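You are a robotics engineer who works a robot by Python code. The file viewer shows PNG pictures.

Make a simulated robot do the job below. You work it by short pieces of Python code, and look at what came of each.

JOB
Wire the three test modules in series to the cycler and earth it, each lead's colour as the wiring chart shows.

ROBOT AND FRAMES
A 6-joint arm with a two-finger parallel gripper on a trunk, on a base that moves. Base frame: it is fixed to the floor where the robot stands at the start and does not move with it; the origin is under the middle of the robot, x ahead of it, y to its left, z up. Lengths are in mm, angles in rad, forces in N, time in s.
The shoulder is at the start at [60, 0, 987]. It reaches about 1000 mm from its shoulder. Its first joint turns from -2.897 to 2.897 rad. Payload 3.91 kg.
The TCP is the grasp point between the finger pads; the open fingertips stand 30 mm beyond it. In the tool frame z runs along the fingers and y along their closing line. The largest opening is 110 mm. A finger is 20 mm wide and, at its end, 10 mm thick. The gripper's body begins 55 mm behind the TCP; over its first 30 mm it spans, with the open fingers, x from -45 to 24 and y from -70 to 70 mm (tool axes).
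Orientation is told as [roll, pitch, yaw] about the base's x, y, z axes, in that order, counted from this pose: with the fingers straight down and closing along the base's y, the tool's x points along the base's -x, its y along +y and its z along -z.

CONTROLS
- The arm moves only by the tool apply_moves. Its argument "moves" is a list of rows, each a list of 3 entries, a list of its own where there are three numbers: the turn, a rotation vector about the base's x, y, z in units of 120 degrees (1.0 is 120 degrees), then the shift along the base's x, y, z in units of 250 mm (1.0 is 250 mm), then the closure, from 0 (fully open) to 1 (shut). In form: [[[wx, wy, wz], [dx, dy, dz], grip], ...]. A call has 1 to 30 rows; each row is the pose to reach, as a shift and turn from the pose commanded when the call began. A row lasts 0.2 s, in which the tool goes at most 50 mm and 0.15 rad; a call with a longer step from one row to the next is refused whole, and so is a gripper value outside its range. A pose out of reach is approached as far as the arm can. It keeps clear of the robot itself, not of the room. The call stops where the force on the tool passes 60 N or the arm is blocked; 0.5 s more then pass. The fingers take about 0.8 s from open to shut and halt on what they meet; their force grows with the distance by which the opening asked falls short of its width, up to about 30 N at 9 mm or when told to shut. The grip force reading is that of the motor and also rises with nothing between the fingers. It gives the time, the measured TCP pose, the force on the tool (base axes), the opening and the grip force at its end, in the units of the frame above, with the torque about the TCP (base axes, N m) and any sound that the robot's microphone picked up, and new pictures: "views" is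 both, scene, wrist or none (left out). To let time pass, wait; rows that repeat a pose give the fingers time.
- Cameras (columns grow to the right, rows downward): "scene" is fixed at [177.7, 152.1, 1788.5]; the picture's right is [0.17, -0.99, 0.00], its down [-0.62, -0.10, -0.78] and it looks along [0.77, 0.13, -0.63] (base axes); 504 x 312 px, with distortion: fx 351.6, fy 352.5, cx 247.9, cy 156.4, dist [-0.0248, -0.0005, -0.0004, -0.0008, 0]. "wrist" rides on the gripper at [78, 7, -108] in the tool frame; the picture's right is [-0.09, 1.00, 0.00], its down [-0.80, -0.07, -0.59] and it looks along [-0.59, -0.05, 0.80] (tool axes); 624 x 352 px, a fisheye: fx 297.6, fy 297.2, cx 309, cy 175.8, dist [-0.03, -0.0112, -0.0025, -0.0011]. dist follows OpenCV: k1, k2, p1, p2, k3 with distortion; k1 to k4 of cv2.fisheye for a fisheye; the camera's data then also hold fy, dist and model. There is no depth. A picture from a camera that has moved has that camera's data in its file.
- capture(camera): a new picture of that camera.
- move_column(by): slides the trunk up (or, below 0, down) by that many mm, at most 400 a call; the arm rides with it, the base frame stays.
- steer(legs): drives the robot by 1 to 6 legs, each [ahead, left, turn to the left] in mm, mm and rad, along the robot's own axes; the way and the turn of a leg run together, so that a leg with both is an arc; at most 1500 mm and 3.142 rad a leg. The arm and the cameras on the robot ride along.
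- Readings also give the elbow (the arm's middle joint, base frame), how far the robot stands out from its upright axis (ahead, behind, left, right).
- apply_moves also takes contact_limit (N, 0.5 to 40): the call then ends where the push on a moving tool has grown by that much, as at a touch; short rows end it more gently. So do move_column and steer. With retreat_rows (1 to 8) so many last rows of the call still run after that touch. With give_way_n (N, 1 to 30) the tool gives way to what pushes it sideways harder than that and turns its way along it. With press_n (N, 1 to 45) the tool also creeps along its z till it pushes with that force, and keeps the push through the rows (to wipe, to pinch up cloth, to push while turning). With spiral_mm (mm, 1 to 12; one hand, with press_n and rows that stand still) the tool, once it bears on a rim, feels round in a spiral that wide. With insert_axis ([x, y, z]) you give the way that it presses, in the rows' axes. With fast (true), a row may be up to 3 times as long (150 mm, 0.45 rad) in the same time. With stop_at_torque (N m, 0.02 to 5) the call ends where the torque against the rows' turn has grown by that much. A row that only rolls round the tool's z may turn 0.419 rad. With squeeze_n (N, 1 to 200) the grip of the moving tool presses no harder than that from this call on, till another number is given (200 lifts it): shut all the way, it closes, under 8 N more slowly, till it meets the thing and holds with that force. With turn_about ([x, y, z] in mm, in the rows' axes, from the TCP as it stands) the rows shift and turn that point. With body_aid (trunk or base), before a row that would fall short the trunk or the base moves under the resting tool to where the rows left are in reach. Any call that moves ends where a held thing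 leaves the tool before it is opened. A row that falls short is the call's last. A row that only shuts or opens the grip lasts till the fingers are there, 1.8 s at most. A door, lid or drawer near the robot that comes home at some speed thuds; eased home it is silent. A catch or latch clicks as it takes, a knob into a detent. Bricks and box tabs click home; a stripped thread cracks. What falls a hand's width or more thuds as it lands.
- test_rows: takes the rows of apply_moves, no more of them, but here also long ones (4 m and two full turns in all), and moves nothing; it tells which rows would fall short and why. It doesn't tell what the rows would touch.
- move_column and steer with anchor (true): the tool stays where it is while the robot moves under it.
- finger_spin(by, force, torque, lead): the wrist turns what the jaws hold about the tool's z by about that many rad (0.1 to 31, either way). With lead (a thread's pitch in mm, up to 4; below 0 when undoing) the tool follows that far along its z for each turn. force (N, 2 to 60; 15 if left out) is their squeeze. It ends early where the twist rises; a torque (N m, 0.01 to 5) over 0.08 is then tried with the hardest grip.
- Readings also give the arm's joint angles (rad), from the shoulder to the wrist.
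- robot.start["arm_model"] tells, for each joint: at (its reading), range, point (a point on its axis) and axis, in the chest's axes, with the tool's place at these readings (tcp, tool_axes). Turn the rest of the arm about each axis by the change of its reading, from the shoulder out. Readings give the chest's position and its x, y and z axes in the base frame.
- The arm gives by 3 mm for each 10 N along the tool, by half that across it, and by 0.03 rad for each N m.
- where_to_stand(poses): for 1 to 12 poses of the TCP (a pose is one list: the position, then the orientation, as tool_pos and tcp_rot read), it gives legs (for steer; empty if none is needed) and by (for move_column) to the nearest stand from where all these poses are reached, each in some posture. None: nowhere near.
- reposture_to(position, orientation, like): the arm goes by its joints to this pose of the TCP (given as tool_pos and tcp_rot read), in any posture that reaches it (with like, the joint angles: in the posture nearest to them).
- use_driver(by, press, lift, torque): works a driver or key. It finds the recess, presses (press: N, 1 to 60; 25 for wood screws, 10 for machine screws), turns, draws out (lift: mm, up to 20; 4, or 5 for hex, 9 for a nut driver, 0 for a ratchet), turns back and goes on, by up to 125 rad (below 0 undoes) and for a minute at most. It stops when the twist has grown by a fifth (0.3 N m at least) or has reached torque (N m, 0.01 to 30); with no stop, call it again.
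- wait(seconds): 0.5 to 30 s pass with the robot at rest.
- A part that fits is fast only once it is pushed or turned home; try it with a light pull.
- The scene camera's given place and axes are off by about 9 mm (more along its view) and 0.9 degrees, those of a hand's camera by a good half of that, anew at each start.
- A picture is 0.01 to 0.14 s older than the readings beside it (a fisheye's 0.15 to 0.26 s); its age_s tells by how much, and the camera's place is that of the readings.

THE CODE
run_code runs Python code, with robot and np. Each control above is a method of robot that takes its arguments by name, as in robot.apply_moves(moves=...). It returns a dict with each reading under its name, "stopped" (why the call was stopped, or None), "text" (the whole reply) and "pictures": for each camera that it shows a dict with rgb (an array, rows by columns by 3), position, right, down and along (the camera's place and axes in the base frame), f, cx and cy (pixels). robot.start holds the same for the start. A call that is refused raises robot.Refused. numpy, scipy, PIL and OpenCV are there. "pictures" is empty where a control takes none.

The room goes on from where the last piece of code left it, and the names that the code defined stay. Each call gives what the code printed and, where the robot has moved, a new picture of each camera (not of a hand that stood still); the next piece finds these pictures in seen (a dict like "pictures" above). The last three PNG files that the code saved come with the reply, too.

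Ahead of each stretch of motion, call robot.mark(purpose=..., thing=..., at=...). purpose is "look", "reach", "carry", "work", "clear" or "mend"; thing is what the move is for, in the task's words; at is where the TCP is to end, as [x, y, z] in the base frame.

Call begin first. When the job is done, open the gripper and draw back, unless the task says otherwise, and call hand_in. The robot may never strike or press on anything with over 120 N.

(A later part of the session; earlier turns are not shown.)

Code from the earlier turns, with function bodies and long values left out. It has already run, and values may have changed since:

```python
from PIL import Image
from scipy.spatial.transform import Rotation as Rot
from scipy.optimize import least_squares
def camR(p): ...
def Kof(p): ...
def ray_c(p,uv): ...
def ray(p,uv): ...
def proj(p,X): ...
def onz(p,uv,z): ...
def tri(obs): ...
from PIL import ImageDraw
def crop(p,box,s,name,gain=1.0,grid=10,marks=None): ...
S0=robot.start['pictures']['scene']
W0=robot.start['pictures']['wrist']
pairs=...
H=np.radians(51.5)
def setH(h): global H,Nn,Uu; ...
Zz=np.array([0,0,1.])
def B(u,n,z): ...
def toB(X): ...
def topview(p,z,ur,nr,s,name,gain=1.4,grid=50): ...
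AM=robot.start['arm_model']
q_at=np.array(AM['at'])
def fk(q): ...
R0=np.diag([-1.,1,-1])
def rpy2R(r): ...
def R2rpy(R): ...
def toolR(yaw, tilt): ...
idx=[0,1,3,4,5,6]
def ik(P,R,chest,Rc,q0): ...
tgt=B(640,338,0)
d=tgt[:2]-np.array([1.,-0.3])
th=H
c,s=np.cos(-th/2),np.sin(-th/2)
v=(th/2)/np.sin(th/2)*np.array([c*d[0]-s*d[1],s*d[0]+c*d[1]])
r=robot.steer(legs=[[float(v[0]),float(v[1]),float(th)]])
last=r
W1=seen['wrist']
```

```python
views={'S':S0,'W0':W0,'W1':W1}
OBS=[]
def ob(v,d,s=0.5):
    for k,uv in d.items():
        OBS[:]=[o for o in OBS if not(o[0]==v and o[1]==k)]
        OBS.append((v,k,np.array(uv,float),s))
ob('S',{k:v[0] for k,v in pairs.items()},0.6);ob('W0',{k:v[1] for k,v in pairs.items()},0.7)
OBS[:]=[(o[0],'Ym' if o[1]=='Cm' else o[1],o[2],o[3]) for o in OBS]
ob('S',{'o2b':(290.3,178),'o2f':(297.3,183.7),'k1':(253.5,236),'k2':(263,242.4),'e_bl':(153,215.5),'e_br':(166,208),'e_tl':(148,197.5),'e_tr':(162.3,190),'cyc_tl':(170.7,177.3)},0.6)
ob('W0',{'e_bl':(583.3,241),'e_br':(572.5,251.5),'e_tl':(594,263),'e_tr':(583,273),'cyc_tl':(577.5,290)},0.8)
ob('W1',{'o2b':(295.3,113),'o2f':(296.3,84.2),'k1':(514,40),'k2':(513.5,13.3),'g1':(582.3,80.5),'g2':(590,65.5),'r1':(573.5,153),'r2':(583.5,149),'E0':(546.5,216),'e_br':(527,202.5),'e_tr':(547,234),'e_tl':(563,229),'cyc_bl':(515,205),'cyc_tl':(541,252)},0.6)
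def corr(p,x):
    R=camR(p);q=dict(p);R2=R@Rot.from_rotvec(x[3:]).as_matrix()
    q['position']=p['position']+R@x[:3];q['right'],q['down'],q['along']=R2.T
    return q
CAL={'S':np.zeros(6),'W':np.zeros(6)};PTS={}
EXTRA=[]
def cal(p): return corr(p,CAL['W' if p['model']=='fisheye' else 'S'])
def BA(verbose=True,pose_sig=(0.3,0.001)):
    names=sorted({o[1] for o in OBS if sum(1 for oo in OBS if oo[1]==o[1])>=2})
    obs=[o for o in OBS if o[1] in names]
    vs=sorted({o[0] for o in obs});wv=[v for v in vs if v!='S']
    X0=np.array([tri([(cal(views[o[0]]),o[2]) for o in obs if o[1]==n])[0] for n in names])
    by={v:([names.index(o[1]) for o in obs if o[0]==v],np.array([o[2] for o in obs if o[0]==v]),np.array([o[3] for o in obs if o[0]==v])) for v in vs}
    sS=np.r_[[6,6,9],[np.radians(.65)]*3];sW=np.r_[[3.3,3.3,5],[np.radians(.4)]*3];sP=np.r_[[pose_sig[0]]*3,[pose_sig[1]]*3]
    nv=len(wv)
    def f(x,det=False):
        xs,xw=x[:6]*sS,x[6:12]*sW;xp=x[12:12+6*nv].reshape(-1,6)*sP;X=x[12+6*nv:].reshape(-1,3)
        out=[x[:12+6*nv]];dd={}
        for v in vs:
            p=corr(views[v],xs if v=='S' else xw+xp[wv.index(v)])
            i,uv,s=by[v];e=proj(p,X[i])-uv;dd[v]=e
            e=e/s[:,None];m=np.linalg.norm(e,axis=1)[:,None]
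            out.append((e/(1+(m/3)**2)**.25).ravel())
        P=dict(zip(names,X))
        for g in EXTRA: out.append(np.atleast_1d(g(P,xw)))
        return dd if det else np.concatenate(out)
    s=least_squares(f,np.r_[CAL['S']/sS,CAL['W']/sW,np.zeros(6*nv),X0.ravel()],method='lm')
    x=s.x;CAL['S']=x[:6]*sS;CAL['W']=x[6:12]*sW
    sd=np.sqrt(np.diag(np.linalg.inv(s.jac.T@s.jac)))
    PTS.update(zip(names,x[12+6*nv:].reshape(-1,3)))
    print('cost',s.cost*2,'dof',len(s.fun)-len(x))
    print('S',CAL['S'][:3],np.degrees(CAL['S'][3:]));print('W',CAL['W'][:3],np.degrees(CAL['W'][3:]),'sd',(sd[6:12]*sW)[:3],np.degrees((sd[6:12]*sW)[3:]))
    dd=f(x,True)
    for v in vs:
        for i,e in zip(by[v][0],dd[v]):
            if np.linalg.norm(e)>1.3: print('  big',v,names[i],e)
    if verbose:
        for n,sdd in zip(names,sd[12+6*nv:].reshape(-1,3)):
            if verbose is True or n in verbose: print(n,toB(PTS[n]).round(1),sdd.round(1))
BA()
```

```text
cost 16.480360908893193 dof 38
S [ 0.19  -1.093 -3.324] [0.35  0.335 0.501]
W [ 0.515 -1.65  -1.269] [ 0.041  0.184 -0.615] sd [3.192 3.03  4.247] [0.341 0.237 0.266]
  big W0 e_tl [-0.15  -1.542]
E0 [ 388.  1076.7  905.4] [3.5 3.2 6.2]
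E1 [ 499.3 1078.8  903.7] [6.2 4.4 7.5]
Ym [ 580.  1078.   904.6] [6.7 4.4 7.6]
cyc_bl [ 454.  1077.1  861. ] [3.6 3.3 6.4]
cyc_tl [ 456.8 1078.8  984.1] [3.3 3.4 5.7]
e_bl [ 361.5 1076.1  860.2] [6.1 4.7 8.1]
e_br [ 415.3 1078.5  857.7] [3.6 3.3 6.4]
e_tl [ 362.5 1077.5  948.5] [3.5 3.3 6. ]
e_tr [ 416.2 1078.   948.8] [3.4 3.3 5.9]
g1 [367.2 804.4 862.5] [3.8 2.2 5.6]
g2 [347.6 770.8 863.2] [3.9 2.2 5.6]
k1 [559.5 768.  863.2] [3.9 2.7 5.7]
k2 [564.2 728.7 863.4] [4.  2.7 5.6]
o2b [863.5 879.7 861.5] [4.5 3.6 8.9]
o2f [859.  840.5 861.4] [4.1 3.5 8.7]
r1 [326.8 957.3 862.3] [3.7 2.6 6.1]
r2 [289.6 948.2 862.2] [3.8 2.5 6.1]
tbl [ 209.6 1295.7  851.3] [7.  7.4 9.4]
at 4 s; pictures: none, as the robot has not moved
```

```python
from scipy.ndimage import gaussian_filter1d
from scipy.interpolate import PchipInterpolator
TILT=20.
CMD={'P':np.array(last['tool_pos']),'R':rpy2R([0.0,0.001,0.909]),'w':110.}
def tcp_of(s):
    R=toolR(s[3],s[4]);return B(*s[:3])-30*R[:,2],R
# state: fingertip middle (u,n,z), yaw, tilt, opening
ST=np.r_[toB(CMD['P']+30*CMD['R'][:,2]),np.degrees(0.909-H),0,110.]
def plan(wps,vmax=42,wmax=0.14,smooth=0.9):
    W=np.array([ST]+[np.array(w,float) for w in wps])
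    vm=np.broadcast_to(vmax,(len(wps),))
    dt=[max(np.linalg.norm(tcp_of(b)[0]-tcp_of(a)[0])/v,np.radians(np.hypot(*(b-a)[3:5]))/wmax,0.5) for a,b,v in zip(W[:-1],W[1:],vm)]
    T=np.r_[0,np.cumsum(dt)];pad=1.5*smooth
    n=max(1,int(np.ceil(T[-1]+2*pad)))
    tt=np.linspace(-pad,T[-1]+pad,n*20+1)
    X=np.stack([np.interp(tt,T,W[:,i]) for i in range(6)],1)
    if smooth: X=gaussian_filter1d(X,smooth/(tt[1]-tt[0]),axis=0,mode='nearest',truncate=1.5)
    X=X[20::20];X[-1]=W[-1]
    return X
def rows_of(X):
    rows=[]
    for s in X:
        P,R=tcp_of(s)
        rows.append([(Rot.from_matrix(R@CMD['R'].T).as_rotvec()/np.radians(120)).tolist(),((P-CMD['P'])/250).tolist(),float(np.clip(1-s[5]/110,0,1))])
    return rows
def meas(r):
    R=rpy2R(r['tcp_rot']);tip=toB(np.array(r['tool_pos'])+30*R[:,2])
    e=Rot.from_matrix(R@R0).as_euler('xyz',degrees=True)
    yaw=(e[2]-np.degrees(H)-ST[3]+180)%360-180+ST[3]
    return np.r_[tip,yaw,-e[1],e[0]]
LOG=[]
def show(r):
    extra=[l for l in r['text'].split('\n') if l.split(':')[0] not in robot.start]
    print('t',r['time'],'tip',meas(r).round(1),'F',toB(r['ft_force']).round(1),'w',r['width'],r['gripper_force'],'q',r['joint angles'],'stop',r['stopped'],extra)
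def go(wps,vmax=42,smooth=0.9,wmax=0.14,**kw):
    global ST,last
    X=plan(wps,vmax,wmax,smooth)
    while len(X):
        k=min(30,len(X))
        r=robot.apply_moves(moves=rows_of(X[:k]),**kw);last=r
        ST=X[k-1].copy();CMD['P'],CMD['R']=tcp_of(ST);X=X[k:]
        LOG.append((ST.copy(),r))
        if r['stopped']: break
    show(r);return r
def check(wps,**kw):
    X=plan(wps,**kw);q=np.array(last['joint angles']);Q=[];E=[]
    for s in X:
        q,e=ik(*tcp_of(s),np.array(last['chest position']),np.array(last['chest axes']).T,q);Q.append(q);E.append(e)
    Q=np.array(Q);print(len(X),'rows; qmin',Q.min(0),'qmax',Q.max(0),'err',round(max(E),1))
    print(robot.test_rows(moves=rows_of(X[:30]))['text'])
def mark(purpose,thing,s): robot.mark(purpose=purpose,thing=thing,at=[round(float(x),1) for x in tcp_of(s)[0]])
wp=[[863.5,880,925,83,TILT,34]]
check(wp)
mark('reach','orange lead',[863.5,880,860,83,TILT,34])
r=go(wp)
```

```text
14 rows; qmin [ 0.333  0.338  0.     1.23   0.001  1.195 -2.017] qmax [ 0.476  0.714  0.     1.431  0.338  1.415 -0.349] err 0.0
every row is in reach
t 7.8 tip [862.3 878.3 925.8  82.9  20.1   0. ] F [ 0.7 -0.2 -0.4] w 34.9 0.0 q [0.478, 0.707, 0.0, 1.239, 0.339, 1.33, -2.018] stop None ["joints allow a turn about the tool's z of: [4.887, -0.873]"]
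at 8 s; pictures: scene, wrist
```

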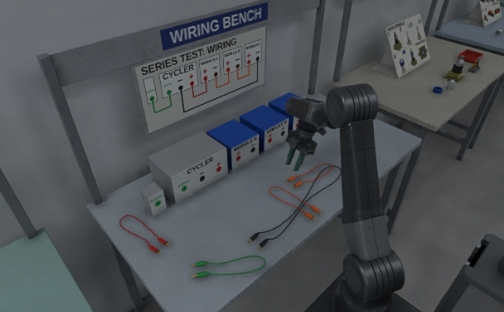

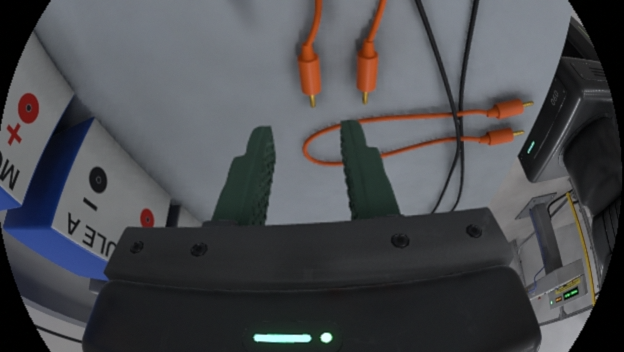

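```python
W2=seen['wrist'];views['W2']=W2
crop(W2,(245,25,405,145),8,'a.png',1.5,marks=proj(cal(W2),[PTS['o2b'],PTS['o2f']]))
crop(W2,(0,70,200,240),6,'b.png',1.5)
crop(W2,(460,85,550,160),10,'c.png',1.5)
# repeatability of readings
for i in range(3):
    c=robot.capture(camera='wrist');p=c['pictures']['wrist'];print(p['position'],np.array(p['along'])*1000,np.abs(p['rgb'].astype(int)-W2['rgb']).mean(),c.get('tool_pos'))
for p,rr in((W0,robot.start),(W2,last)):
    R=rpy2R(rr['tcp_rot']);print(R.T@(p['position']-rr['tool_pos']),Rot.from_matrix(R.T@camR(p)).as_rotvec()*1000)
```

```text
[1300.9   59.9 1028.6] [-544.9  631.5 -551.6] 1.9101486621017871 None
[1300.9   59.9 1028.6] [-544.9  631.5 -551.6] 3.1774080953768453 None
[1300.9   59.9 1028.6] [-544.9  631.5 -551.6] 6.15895584450272 None
[  77.975    8.327 -107.208] [-481.399 -527.284 1600.774]
[  77.611    6.689 -107.862] [-482.016 -525.774 1596.911]
at 8 s; pictures: a.png, b.png, c.png
```

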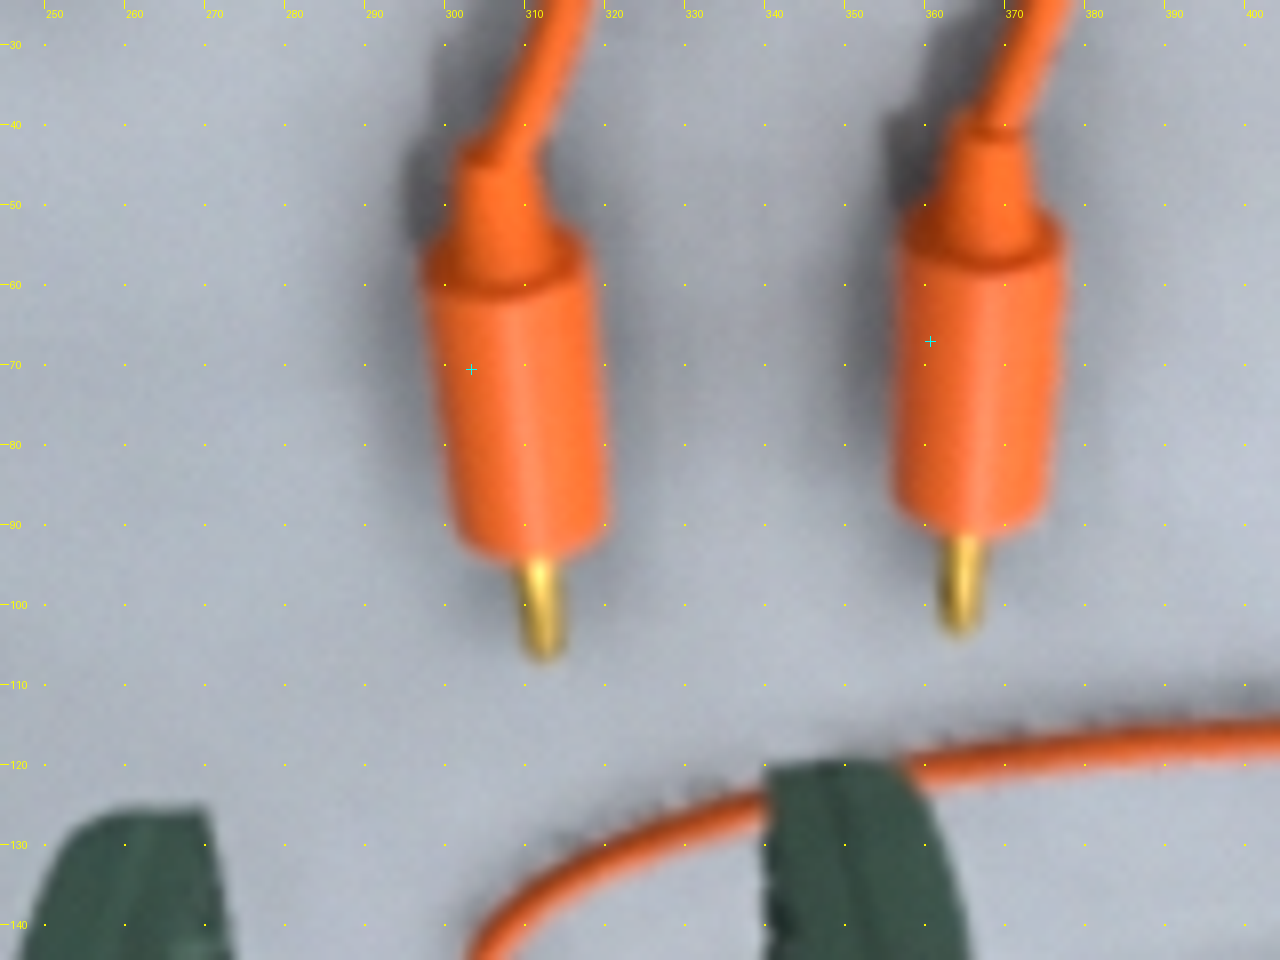

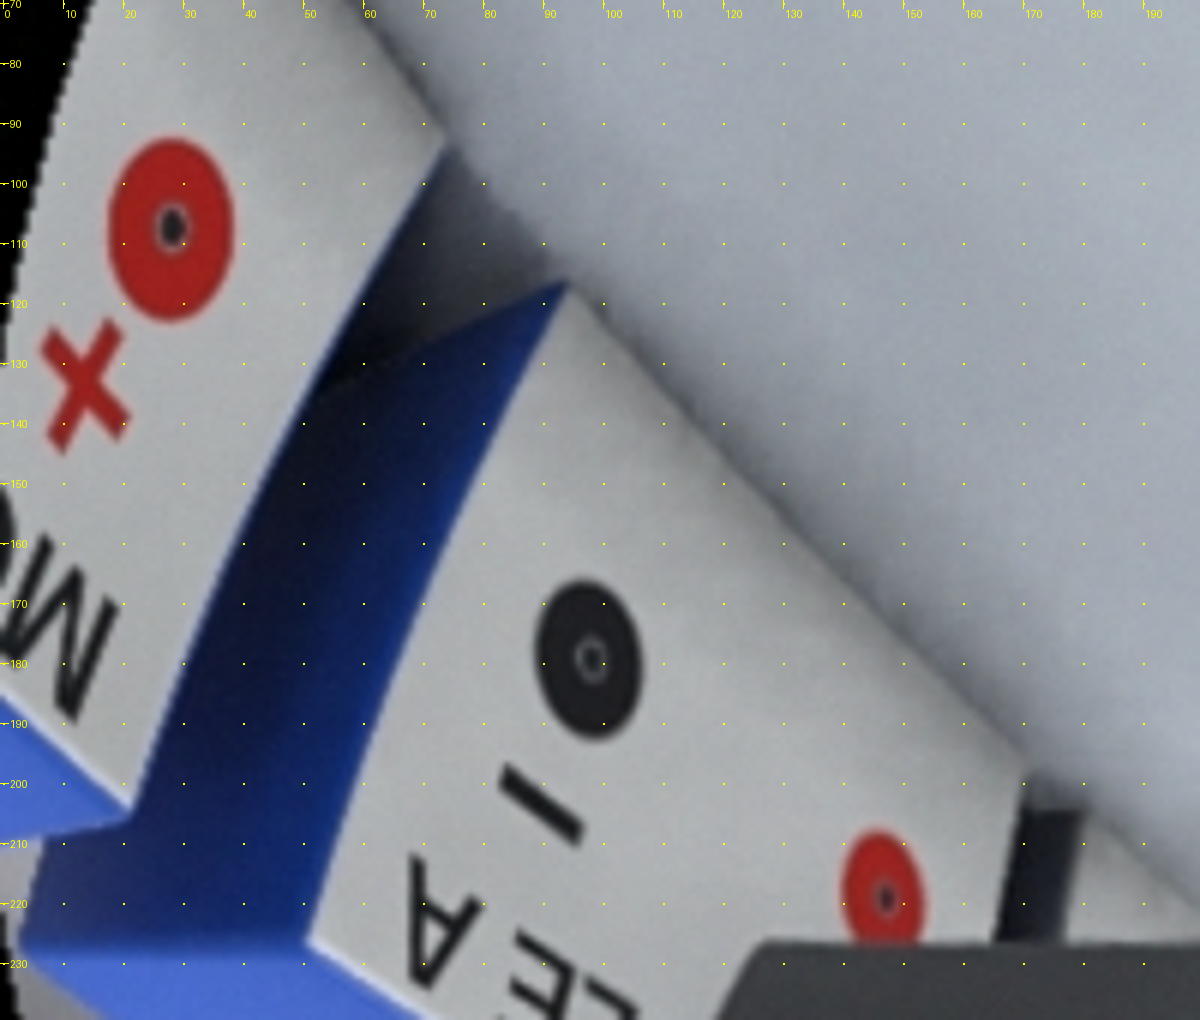

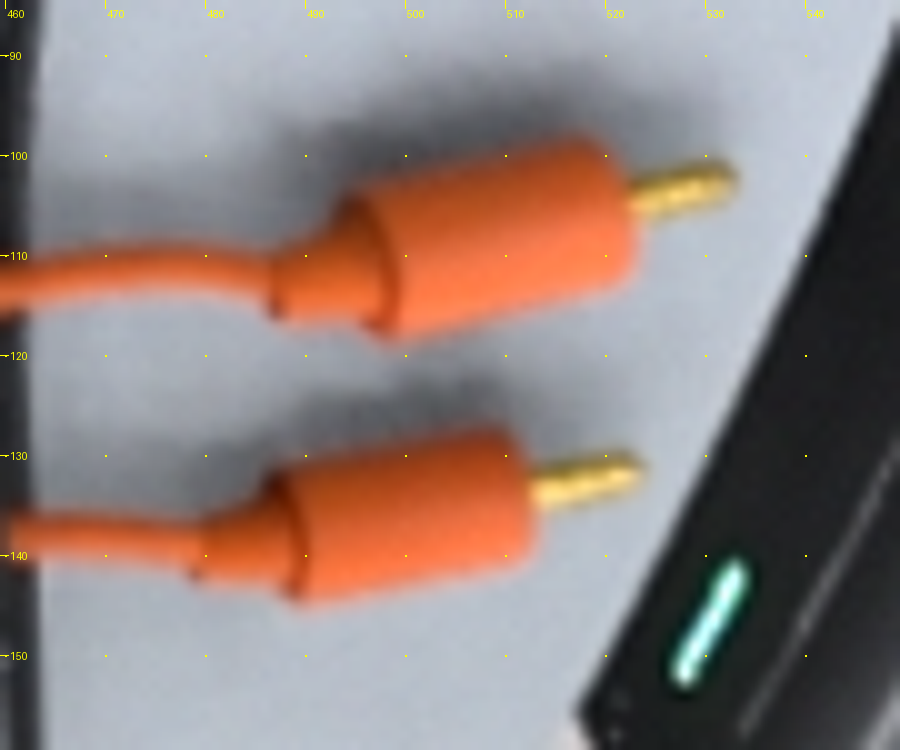

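```python
Rt0=np.array(robot.start['chest axes']).T@np.array(AM['tool_axes']).T
RM=Rt0.T@camR(W0);u_,_,v_=np.linalg.svd(RM);RM=u_@v_;PM=np.array([78,7,-108.]);print(RM.T)
def toolpose(p):
    R=camR(p)@RM.T;return p['position']-R@PM,R
def tipstate(p):
    P,R=toolpose(p);e=Rot.from_matrix(R@R0).as_euler('xyz',degrees=True)
    return np.r_[toB(P+30*R[:,2]),(e[2]-np.degrees(H)-ST[3]+180)%360-180+ST[3],-e[1],e[0]]
print(tipstate(W2),ST)
TC=dict(W0);TC['position']=PM;TC['right'],TC['down'],TC['along']=RM.T
ims=[crop(W1,(185,120,225,170),10,None,1.6),crop(W1,(395,108,435,158),10,None,1.6),crop(W2,(250,115,290,165),10,None,1.9),crop(W2,(330,110,370,160),10,None,1.9)]
def cat(ims,name):
    o=Image.new('RGB',(sum(i.width for i in ims),max(i.height for i in ims)));x=0
    for i in ims:o.paste(i,(x,0));x+=i.width
    o.save(name)
cat(ims,'a.png')
print(proj(TC,[(10,-55,30),(10,55,30),(-10,-55,30),(-10,55,30),(10,-17.4,30),(10,17.4,30)]))
ob('W2',{'o2b':(309.3,73.5),'o2f':(366.4,70.3),'o2b_t':(312.4,105.5),'o2f_t':(364.2,102.3),'Bp':(28,107.3),'Am':(97.8,179.2),'Ap':(146.7,219),'o1b':(508.3,108),'o1a':(499.5,135.8),'B_bl':(74,92.5),'A_br':(94.5,116.3),'B_tl':(21.5,205),'A_tr':(50.3,226.5),'A_bl':(170.7,198)},0.5)
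ob('W1',{'o2b_t':(320,114.2),'o2f_t':(321.5,85.3)},0.5)
ob('S',{'Bp':(269.4,139.9),'Am':(252.3,149.3),'Ap':(237.7,157.4),'o1b':(315,208.3),'o1a':(308.3,215.2),'B_bl':(263.3,151.3),'A_br':(258.5,154),'B_tl':(264,130),'A_tr':(258.3,133.3),'A_bl':(231.3,170)},0.5)
FO=[((10,-55.05,30),(205,133)),((10,55.05,30),(410.5,118)),((10,-17.4,30),(270.3,125.3)),((10,17.4,30),(340,120.5))]
EXTRA[:]=[lambda P,xw:((proj(corr(TC,xw),[a for a,b in FO])-np.array([b for a,b in FO]))/np.array([1.0,3.0])).ravel()]
BA()
print(proj(cal(TC),[a for a,b in FO]))
```

```text
[[-0.089  0.996  0.001]
 [-0.801 -0.071 -0.595]
 [-0.592 -0.053  0.804]]
[861.923 878.432 925.782  82.926  20.09    0.036] [863.5 880.  925.   83.   20.   34. ]
[[207.31  133.423]
 [410.757 117.337]
 [216.195 163.416]
 [407.807 149.206]
 [274.084 126.131]
 [341.027 120.796]]
cost 33.04023557370562 dof 62
S [-3.118 -2.004 -3.762] [0.27  0.471 0.217]
W [0.413 0.25  1.505] [ 0.495  0.269 -0.613] sd [0.576 1.007 0.98 ] [0.222 0.166 0.185]
  big W0 e_tl [-0.078 -1.631]
A_bl [ 724.5 1076.7  859.5] [1.3 2.5 2. ]
A_br [ 875.1 1072.4  860.9] [1.2 2.8 2.2]
A_tr [ 872.8 1075.7  970.3] [1.2 2.9 1.3]
Am [ 839.7 1075.3  906.1] [1.1 2.8 1.7]
Ap [ 759.3 1075.3  905.7] [1.2 2.6 1.7]
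B_bl [ 907.3 1076.7  858.6] [1.5 2.9 2.3]
B_tl [ 905.9 1076.2  970.5] [1.5 3.  1.3]
Bp [ 940.2 1075.3  906.7] [1.9 3.1 2. ]
E0 [ 387.8 1076.4  902.1] [2.3 2.6 2.8]
E1 [ 499.5 1080.   899.3] [5.2 3.9 4.8]
Ym [ 580.6 1080.   899.6] [5.6 3.8 4.8]
cyc_bl [ 453.7 1076.5  857.7] [2.1 2.6 2.9]
cyc_tl [ 456.7 1079.2  980.6] [1.9 2.7 2.4]
e_bl [ 361.2 1075.4  857.2] [5.3 4.3 5.6]
e_br [ 415.1 1077.8  854.4] [2.3 2.7 3. ]
e_tl [ 362.3 1077.6  945.1] [2.3 2.8 2.8]
e_tr [ 416.  1078.1  945.4] [2.1 2.7 2.6]
g1 [366.9 803.7 861.1] [2.4 1.5 2.6]
g2 [347.3 770.1 862.1] [2.5 1.5 2.6]
k1 [559.7 767.5 862.6] [1.9 1.5 2.5]
k2 [564.4 728.3 863. ] [2.  1.4 2.5]
o1a [764.3 704.4 863.1] [2.1 0.9 1.6]
o1b [805.6 708.7 865.1] [2.1 0.9 1.7]
o2b [862.3 876.1 866.4] [0.8 0.8 1.8]
o2b_t [832.  879.8 865.5] [0.9 0.8 1.8]
o2f [857.9 838.  866.2] [0.9 0.7 1.7]
o2f_t [828.2 841.6 865.9] [1.  0.7 1.7]
r1 [326.6 956.6 860.1] [2.5 2.1 2.9]
r2 [289.4 947.4 860.1] [2.6 2.1 2.9]
tbl [ 208.9 1292.9  849. ] [6.3 6.8 6.8]
[[204.765 133.951]
 [410.233 119.86 ]
 [272.122 127.338]
 [339.719 122.659]]
at 8 s; pictures: a.png
```

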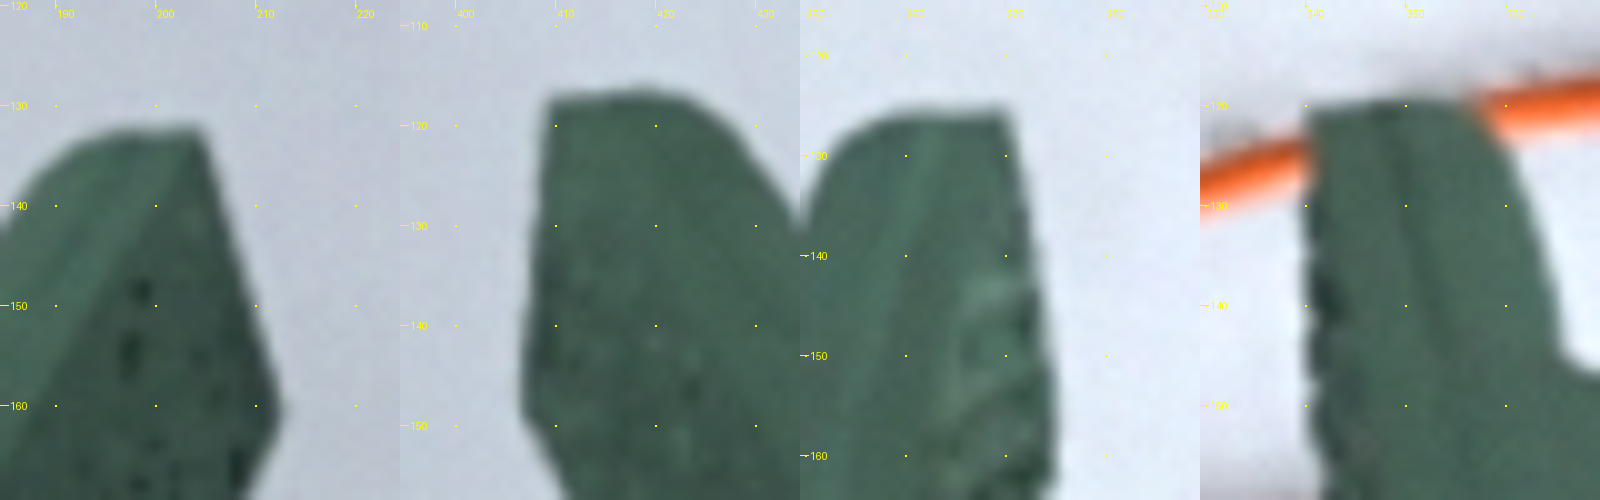

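```python
FO[:]=[((10,-55.05,30),(204.7,132.2)),((10,55.05,30),(409,117)),((10,-17.4,30),(270.3,125.1)),((10,17.4,30),(340,120.5))]
SOCK=['E0','E1','Ym','Yp','Ap','Am','Bp','Bm','Cp','Cm']
def same(names,axis,s):
    def g(P,xw):
        v=np.array([P[n]@axis for n in names if n in P]);return (v-v.mean())/s
    return g
def online(names,s):
    def g(P,xw):
        v=toB([P[n] for n in names if n in P]);c=np.polyfit(v[:,0]-800,v[:,1],1);return (v[:,1]-np.polyval(c,v[:,0]-800))/s
    return g
EXTRA[1:]=[same(['g1','g2','k1','k2','o1a','o1b','o2b','o2f','o2b_t','o2f_t','r1','r2'],Zz,0.6),same(SOCK,Zz,0.4),same(['A_bl','A_br','B_bl','cyc_bl','e_bl','e_br'],Zz,1.0),online(SOCK,0.7)]
BA()
from scipy.ndimage import map_coordinates
PL={'r':6.5,'L':30.,'pl':17.,'pr':2.}
def axis_of(yaw,pit): 
    a=np.radians(yaw);b=np.radians(pit);return np.cos(b)*(np.cos(a)*Nn-np.sin(a)*Uu)+np.sin(b)*Zz
def plug_edges(p,C,a,PL,parts='sfrpt'):
    v=p['position']-C;vp=v-(v@a)*a;D=np.linalg.norm(vp);e1=vp/D;e2=np.cross(a,e1);h=PL['L']/2
    X=[];N=[]
    def side(r,ss):
        for sg in(1,-1):
            d=e1*r/D+sg*e2*np.sqrt(1-(r/D)**2)
            for s in ss: X.append(C+a*s+d*r);N.append(a)
    if 's' in parts: side(PL['r'],np.linspace(-h+2,h-2,10))
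    if 'p' in parts: side(PL['pr'],np.linspace(h+7,h+PL['pl']-2.5,5))
    for nm,sg in(('f',1),('r',-1)):
        if nm in parts:
            far=(v-a*sg*h)@a*sg<0
            for t in np.radians([45,60,72,-45,-60,-72] if nm=='f' else [65,75,-65,-75]):
                k=1 if far else -1
                X.append(C+a*sg*h+PL['r']*(k*np.cos(t)*e1+np.sin(t)*e2));N.append(-k*np.sin(t)*e1+np.cos(t)*e2)
    if 't' in parts:
        c=C+a*(h+PL['pl']-PL['pr']);w=p['position']-c;w/=np.linalg.norm(w);f=a-(a@w)*w;f/=np.linalg.norm(f)
        for t in(-.3,0,.3): X.append(c+PL['pr']*(np.cos(t)*f+np.sin(t)*e2));N.append(-np.sin(t)*f+np.cos(t)*e2)
    X=np.array(X);uv=proj(p,X);tg=proj(p,X+0.1*np.array(N))-uv;tg/=np.linalg.norm(tg,axis=1)[:,None]
    return uv,np.stack([tg[:,1],-tg[:,0]],1)
def find_edges(img,uv,nn,rng):
    t=np.arange(-rng-1,rng+1.01,0.1);pts=uv[:,None]+t[None,:,None]*nn[:,None]
    val=map_coordinates(img,[pts[...,1],pts[...,0]],order=3,mode='nearest')
    g=np.abs(gaussian_filter1d(val,4,axis=1,order=1))[:,10:-10];i=g.argmax(1)
    return uv+nn*t[10:-10][i][:,None],g.max(1)*10
def fit_plug(ps,x0,free,parts='sfrpt',name='a.png',shape=False,half=45,sc=7):
    # x: u,n,z,yaw,pitch,r,L,pl,pr
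    x=np.r_[x0,PL['r'],PL['L'],PL['pl'],PL['pr']].astype(float);free=list(free)+([5,6,7,8] if shape else [])
    def ed(p,x): return plug_edges(p,B(*x[:3]),axis_of(*x[3:5]),dict(zip(('r','L','pl','pr'),x[5:])),parts)
    for rng in(3.5,2.5,1.5,1.2):
        T=[]
        for p in ps:
            uv,nn=ed(p,x);e,g=find_edges(p['rgb'][...,2].astype(float),uv,nn,rng);T.append((e,nn,np.minimum(g/8,1)))
        def f(y):
            xx=x.copy();xx[free]=y
            return np.concatenate([((ed(p,xx)[0]-e)*nn).sum(1)*w for p,(e,nn,w) in zip(ps,T)])
        s=least_squares(f,x[free],loss='soft_l1',f_scale=0.3,diff_step=None,x_scale=1.);x[free]=s.x
    ims=[]
    for p in ps:
        uv=ed(p,x)[0];c=uv.mean(0).astype(int);box=(c[0]-half,c[1]-half,c[0]+half,c[1]+half)
        im=crop(p,box,sc,None,1.5);d=ImageDraw.Draw(im)
        for a,b in (uv-box[:2]+.5)*sc: d.ellipse([a-1.5,b-1.5,a+1.5,b+1.5],fill=(0,255,255))
        ims.append(im)
    if name: cat(ims,name)
    print('plug',x.round(2),'rms',np.sqrt((s.fun**2).mean()).round(2));return x
xb=fit_plug([cal(W1),cal(W2)],[*toB(PTS['o2b']),83,0],range(5),shape=True)
xf=fit_plug([cal(W1),cal(W2)],[*toB(PTS['o2f']),83,0],range(5),shape=True,name='b.png')
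```

```text
cost 43.16535691913715 dof 92
S [-1.913 -2.942 -0.544] [0.258 0.488 0.534]
W [0.14  0.232 0.493] [ 0.478  0.37  -0.387] sd [0.437 0.923 0.941] [0.17  0.126 0.12 ]
  big W0 e_tl [-0.251 -1.718]
A_bl [ 726.1 1075.9  860.1] [1.2 2.2 1.7]
A_br [ 875.9 1072.3  860.5] [1.1 2.2 1.8]
A_tr [ 874.5 1074.4  970.5] [1.1 2.7 1.2]
Am [ 840.9 1074.7  906.3] [1.  2.1 1.4]
Ap [ 761.  1074.6  906.2] [1.1 2.1 1.4]
B_bl [ 908.8 1074.5  859.9] [1.2 2.1 1.8]
B_tl [ 907.4 1074.7  970.7] [1.3 2.8 1.3]
Bp [ 941.2 1074.9  906.4] [1.3 1.9 1.4]
E0 [ 389.5 1074.8  906.3] [2.2 2.1 1.4]
E1 [ 499.4 1074.8  906.2] [2.4 2.  1.4]
Ym [ 580.1 1074.7  906.2] [2.3 2.  1.4]
cyc_bl [ 454.6 1075.8  860.6] [2.  2.2 1.8]
cyc_tl [ 458.4 1077.7  984. ] [1.9 2.5 1.9]
e_bl [ 363.  1075.5  860.3] [3.2 2.9 1.9]
e_br [ 416.9 1075.6  859.8] [2.1 2.3 1.8]
e_tl [ 364.1 1076.3  948.9] [2.2 2.6 2.1]
e_tr [ 417.7 1076.7  949.1] [2.  2.4 2. ]
g1 [367.5 803.6 865. ] [2.2 1.4 1.3]
g2 [347.7 770.5 865.1] [2.2 1.4 1.3]
k1 [559.2 767.3 865.1] [1.6 1.1 1.3]
k2 [563.6 728.2 865.1] [1.7 1.1 1.3]
o1a [764.8 704.2 864.8] [1.5 0.9 1.3]
o1b [804.8 707.4 865.2] [1.4 0.9 1.3]
o2b [861.7 876.  865.2] [0.6 0.7 1.3]
o2b_t [831.4 879.8 864.9] [0.7 0.7 1.3]
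o2f [857.2 837.6 865.2] [0.7 0.6 1.3]
o2f_t [827.3 841.2 865.1] [0.7 0.6 1.3]
r1 [328.  955.6 864.9] [2.3 1.8 1.3]
r2 [290.9 946.7 864.9] [2.4 1.8 1.3]
tbl [ 211.6 1289.9  855.4] [6.1 6.4 5.8]
plug [862.59 875.46 867.9   82.49  -6.28   6.53  26.44  19.88   0.47] rms 0.62
plug [858.1  837.49 868.14  84.07  -8.1    6.53  26.6   20.08   0.23] rms 0.63
at 8 s; pictures: a.png, b.png
```

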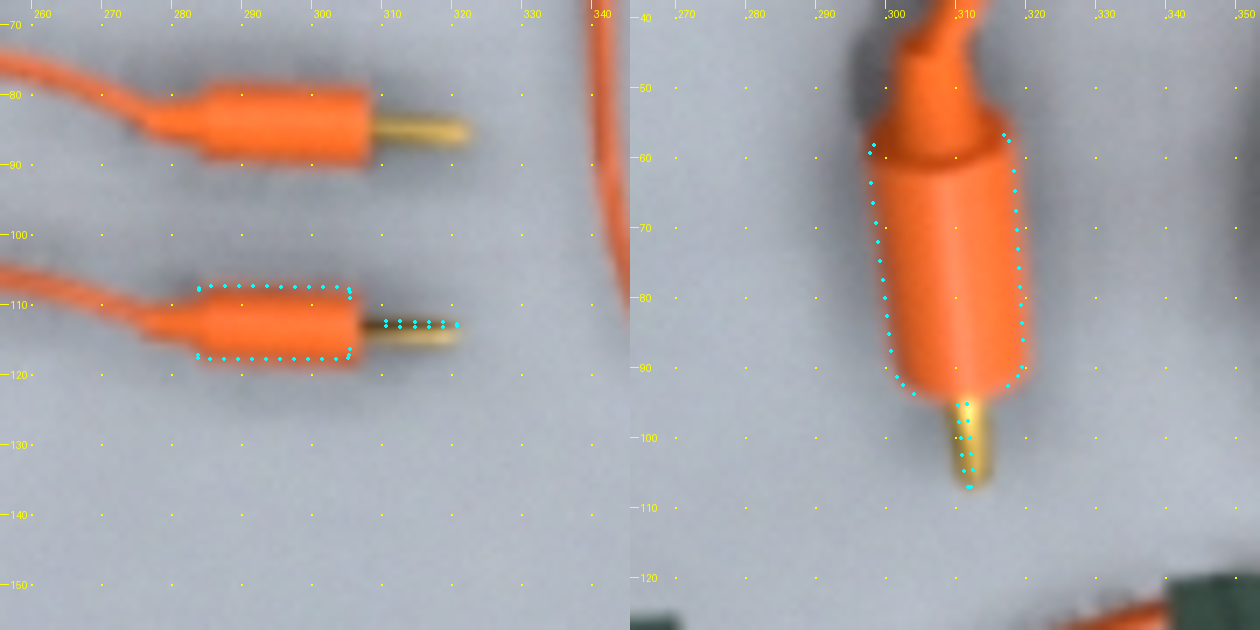

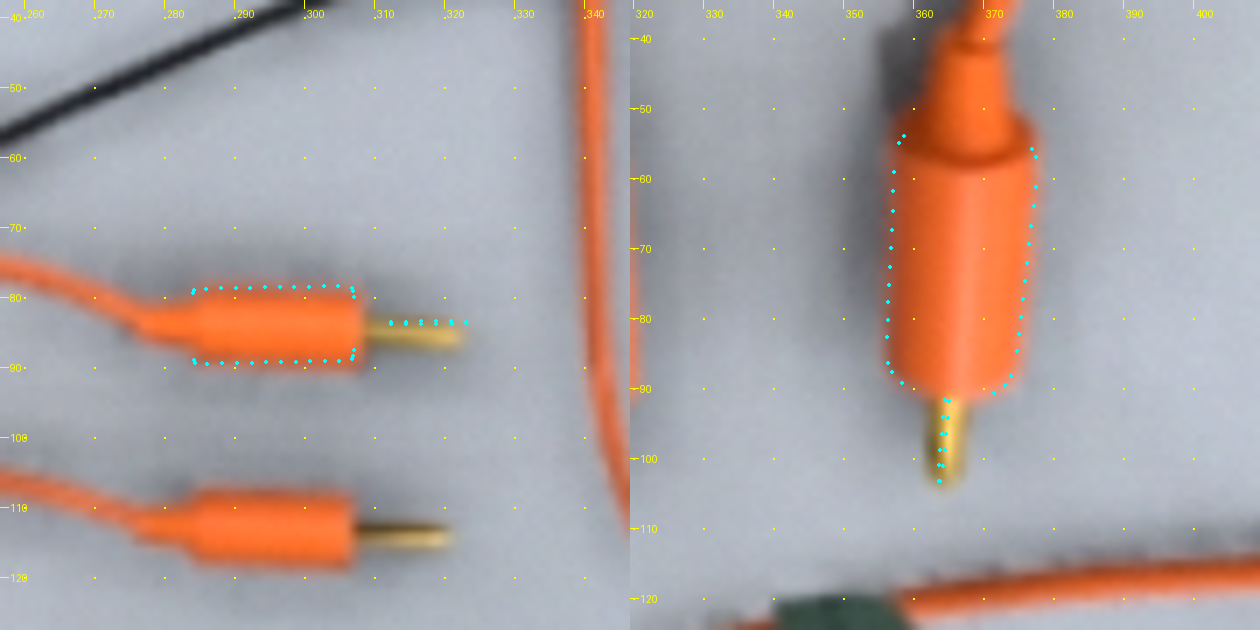

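```python
_fe=find_edges
def find_edges(img,uv,nn,rng): return _fe((img/128.)**2.2*128,uv,nn,rng)
PL.update(r=7,L=28,pl=18,pr=2)
xb=fit_plug([cal(W1),cal(W2)],[*toB(PTS['o2b']),83,0],[0,1,2,3,5,6],parts='sfr')
xf=fit_plug([cal(W1),cal(W2)],[*toB(PTS['o2f']),83,0],[0,1,2,3,5,6],parts='sfr',name='b.png')
xb2=fit_plug([cal(W2)],[*toB(PTS['o2b']),83,0],[0,1,2,3],parts='sfr',name=None)
```

```text
plug [862.67 875.49 866.93  83.29   0.     6.88  27.33  18.     2.  ] rms 0.67
plug [857.56 837.64 867.9   83.15   0.     6.96  28.71  18.     2.  ] rms 0.64
plug [861.06 875.73 863.68  83.44   0.     7.    28.    18.     2.  ] rms 0.18
at 8 s; pictures: a.png, b.png
```

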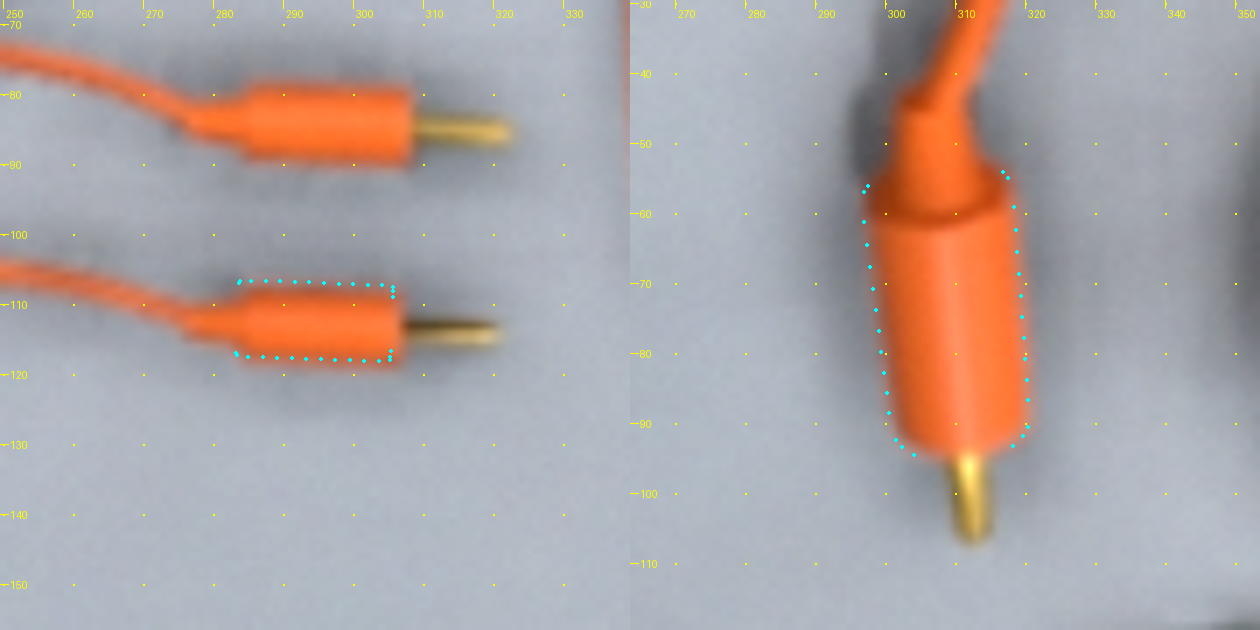

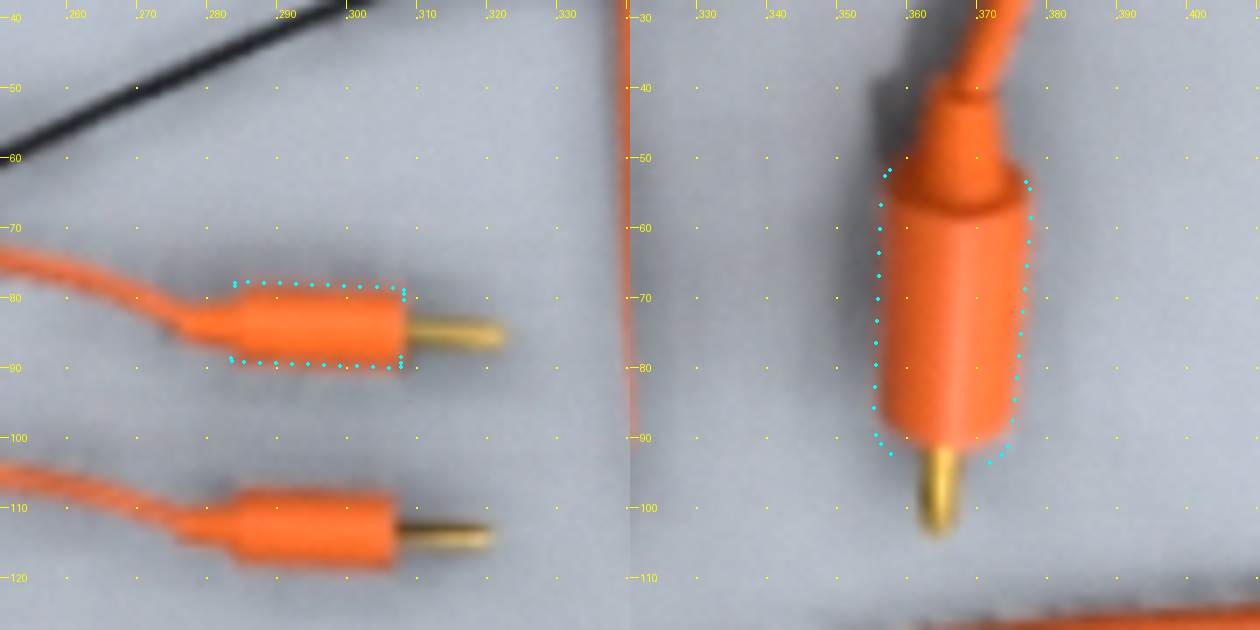

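```python
def rebase(s):
    global ST
    ST=np.array(s,float);CMD['P'],CMD['R']=tcp_of(ST)
rebase([*tipstate(W2)[:5],34])
def wpic(r=None):
    return robot.capture(camera='wrist')['pictures']['wrist']
mark('reach','orange lead',[862.7,875.6,863,83.4,TILT,30])
r=go([[862.7,875.6,868,83.4,TILT,30]],vmax=25)
W3=wpic();print(tipstate(W3))
r=go([[862.7,875.6,859,83.4,TILT,30]],vmax=1,smooth=0,contact_limit=3)
print(r['text'])
W4=wpic();print(tipstate(W4))
```

```text
t 9.5 tip [864.1 874.3 867.2  83.3  20.1   0.1] F [ 0.3  0.6 -0.1] w 31.8 0.0 q [0.482, 0.787, 0.0, 1.286, 0.349, 1.215, -2.073] stop None ["joints allow a turn about the tool's z of: [5.061, -0.873]"]
[863.653 875.944 867.356  83.362  20.079   0.158]
t 11.3 tip [864.4 874.6 863.6  83.3  20.1   0.1] F [ 1.2 -0.8 -0.5] w 31.8 0.1 q [0.482, 0.792, 0.0, 1.288, 0.351, 1.208, -2.077] stop stopped in row 7: the force on the tool changed by as much as was asked; the commanded pose now lies on the row's line, as far along as the tool got ["joints allow a turn about the tool's z of: [5.061, -0.873]", "stopped in row 7: the force on the tool changed by as much as was asked; the commanded pose now lies on the row's line, as far along as the tool got"]
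time: 11.3
tool_pos: [1228.3, 139.1, 891.8]
tcp_rot: [0.002, -0.351, 2.352]
ft_force: [0.4, -1.4, -0.5]
moment: [0.01, -0.01, 0.05]
width: 31.8
gripper_force: 0.1
joint angles: [0.482, 0.792, 0.0, 1.288, 0.351, 1.208, -2.077]
elbow: [997.9, 29.7, 1323.9]
joints allow a turn about the tool's z of: [5.061, -0.873]
trunk travel left (down, up): [-402.0, 138.0]
robot x, y, heading: [711.4, -130.4, 0.908]
stands out: [611.0, 280.0, 280.0, 380.0]
chest position: [716.3, -129.8, 986.1]
chest axes: [[0.6145, 0.7889, -0.0012], [-0.7889, 0.6145, 0.001], [0.0015, 0.0004, 1.0]]
stopped in row 7: the force on the tool changed by as much as was asked; the commanded pose now lies on the row's line, as far along as the tool got
[863.448 876.628 863.41   83.362  20.003   0.059]
at 11 s; pictures: scene, wrist
```

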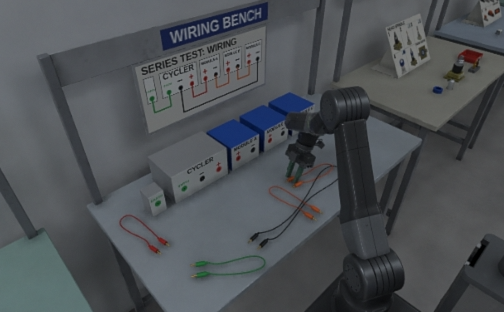

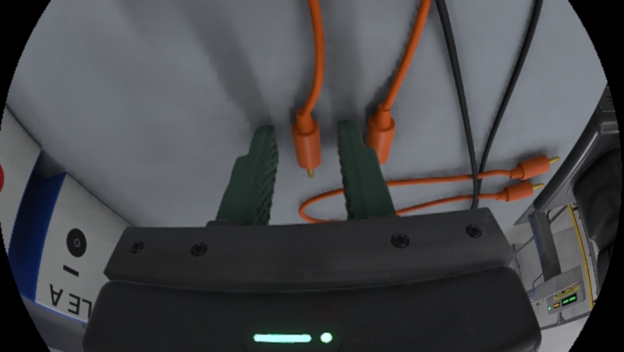

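```python
rebase([863,876,863.4,83.4,TILT,30])
views['W3']=W3;views['W4']=W4
for p in(W2,W3,W4): x=fit_plug([cal(p)],[862,876,865.5,83.4,0],[0,1,3,5,6],parts='sfr',name=None)
def grip(w,n=1,**kw):
    global last
    r=robot.apply_moves(moves=[[[0,0,0],[0,0,0],1-w/110]]*n,**kw);ST[5]=w;last=r;show(r);return r
r=grip(0)
W5=wpic();print(tipstate(W5))
cat([crop(W4,(265,95,350,200),8,None,1.6),crop(W5,(265,95,350,200),8,None,1.6)],'a.png')
```

```text
plug [862.4  875.49 865.5   83.37   0.     6.95  27.46  18.     2.  ] rms 0.17
plug [865.21 876.36 865.5   83.63   0.     6.75  27.45  18.     2.  ] rms 0.37
plug [864.18 876.87 865.5   83.71   0.     6.78  27.25  18.     2.  ] rms 0.31
t 12.1 tip [864.6 874.7 863.6  83.3  20.1   0.2] F [ 1.3 -0.1 -0.1] w 12.8 29.8 q [0.483, 0.794, 0.0, 1.286, 0.351, 1.211, -2.077] stop None ['mean force: [0.24, -0.03, 0.15]', "joints allow a turn about the tool's z of: [5.061, -0.873]"]
[863.657 876.769 863.497  83.338  20.052   0.13 ]
at 12 s; pictures: scene, wrist, a.png
```

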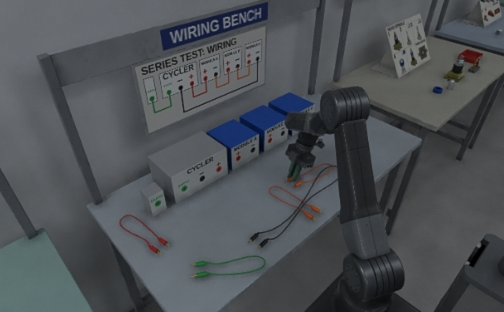

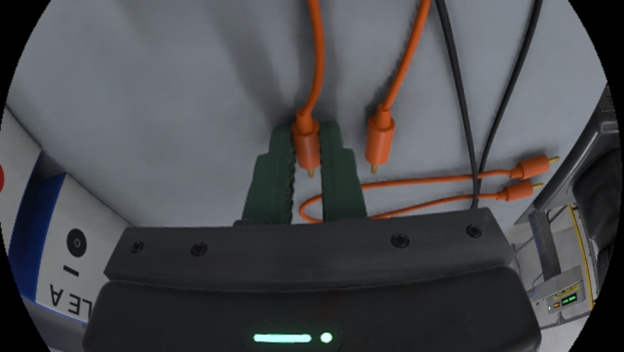

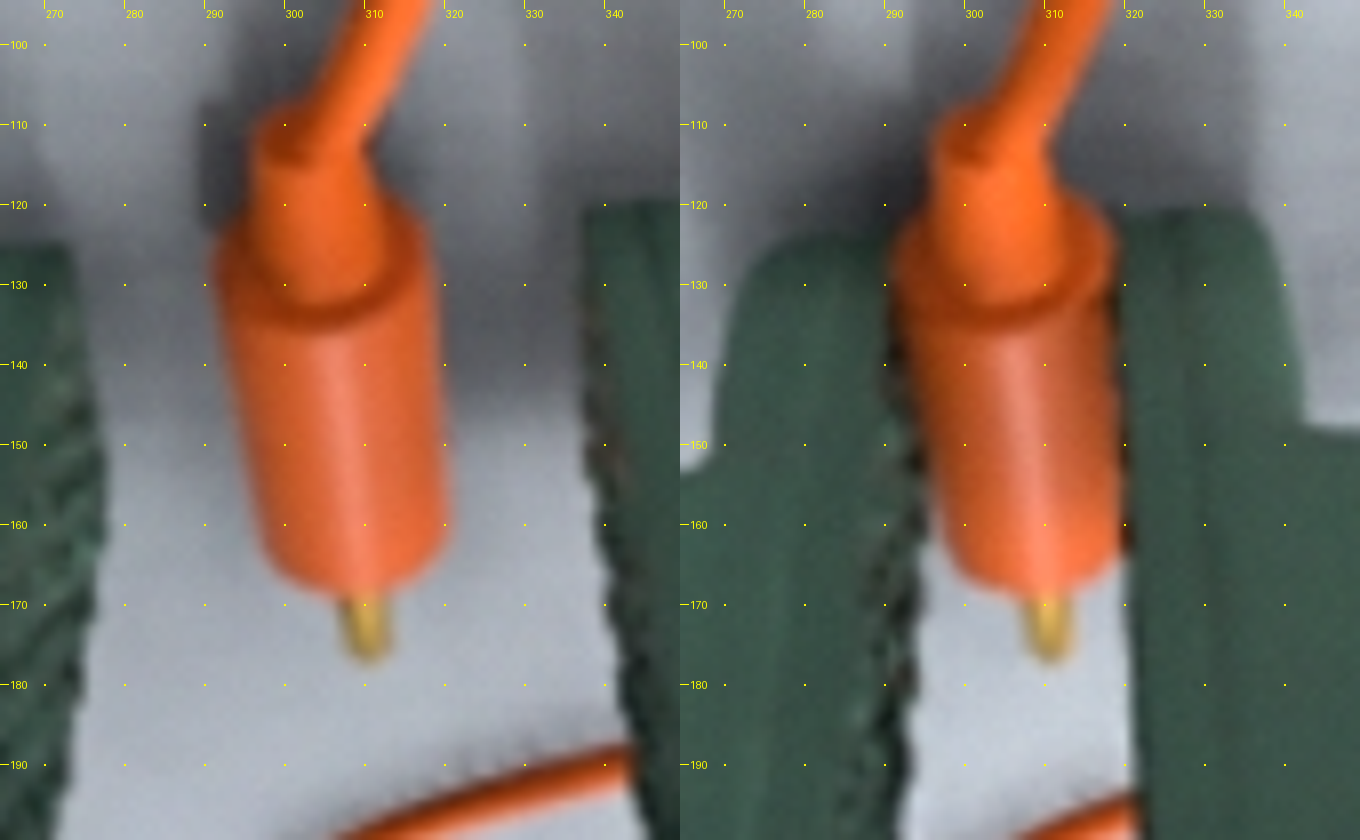

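```python
W5=seen['wrist'];views['W5']=W5;del views['W3'],views['W4']
wp=[[868,875,900,83,TILT,0],[1070,830,1220,20,TILT,0]]
check(wp)
mark('carry','orange lead',[1121,1060,904,0,TILT,0])
r=go(wp,vmax=[25,32])
```

```text
13 rows; qmin [ 0.48   0.582  0.     0.526  0.33   1.217 -2.07 ] qmax [ 0.82   0.784  0.     1.285  0.35   1.823 -1.05 ] err 0.0
every row is in reach
t 15.9 tip [1071.2  829.4 1220.4   20.    19.9    0.2] F [0.  0.3 0.5] w 12.9 30.3 q [0.822, 0.637, 0.0, 0.515, 0.332, 1.833, -1.051] stop None ["joints allow a turn about the tool's z of: [4.014, -1.92]"]
at 16 s; pictures: scene, wrist
```

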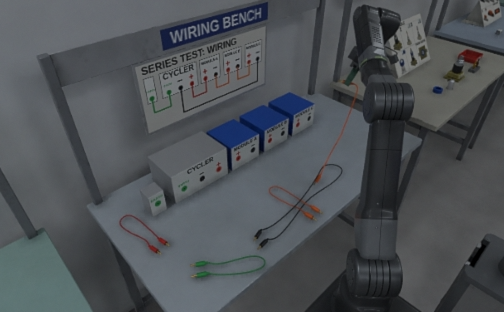

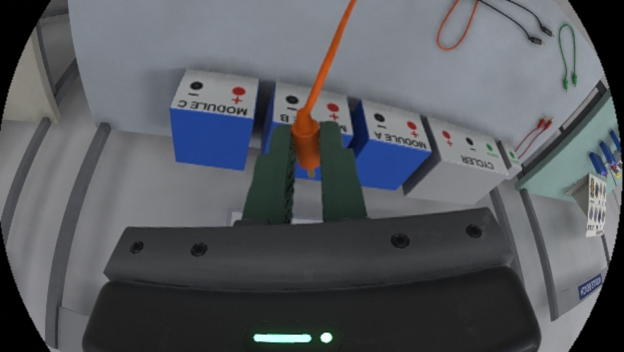

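```python
W6=seen['wrist'];views['W6']=W6;print(tipstate(W6))
def avg(cam,n=6):
    ps=[robot.capture(camera=cam)['pictures'][cam] for i in range(n)]
    p=dict(ps[-1]);p['rgb']=np.mean([q['rgb'] for q in ps],0).round().astype(np.uint8);return p
Sx=avg('scene')
crop(Sx,(280,140,360,225),12,'a.png',1.6)
crop(W6,(165,60,365,130),8,'b.png',1.5)
crop(W6,(355,95,555,175),8,'c.png',1.5)
```

```text
[1069.677  830.109 1220.594   20.037   19.865    0.277]
at 17 s; pictures: a.png, b.png, c.png
```

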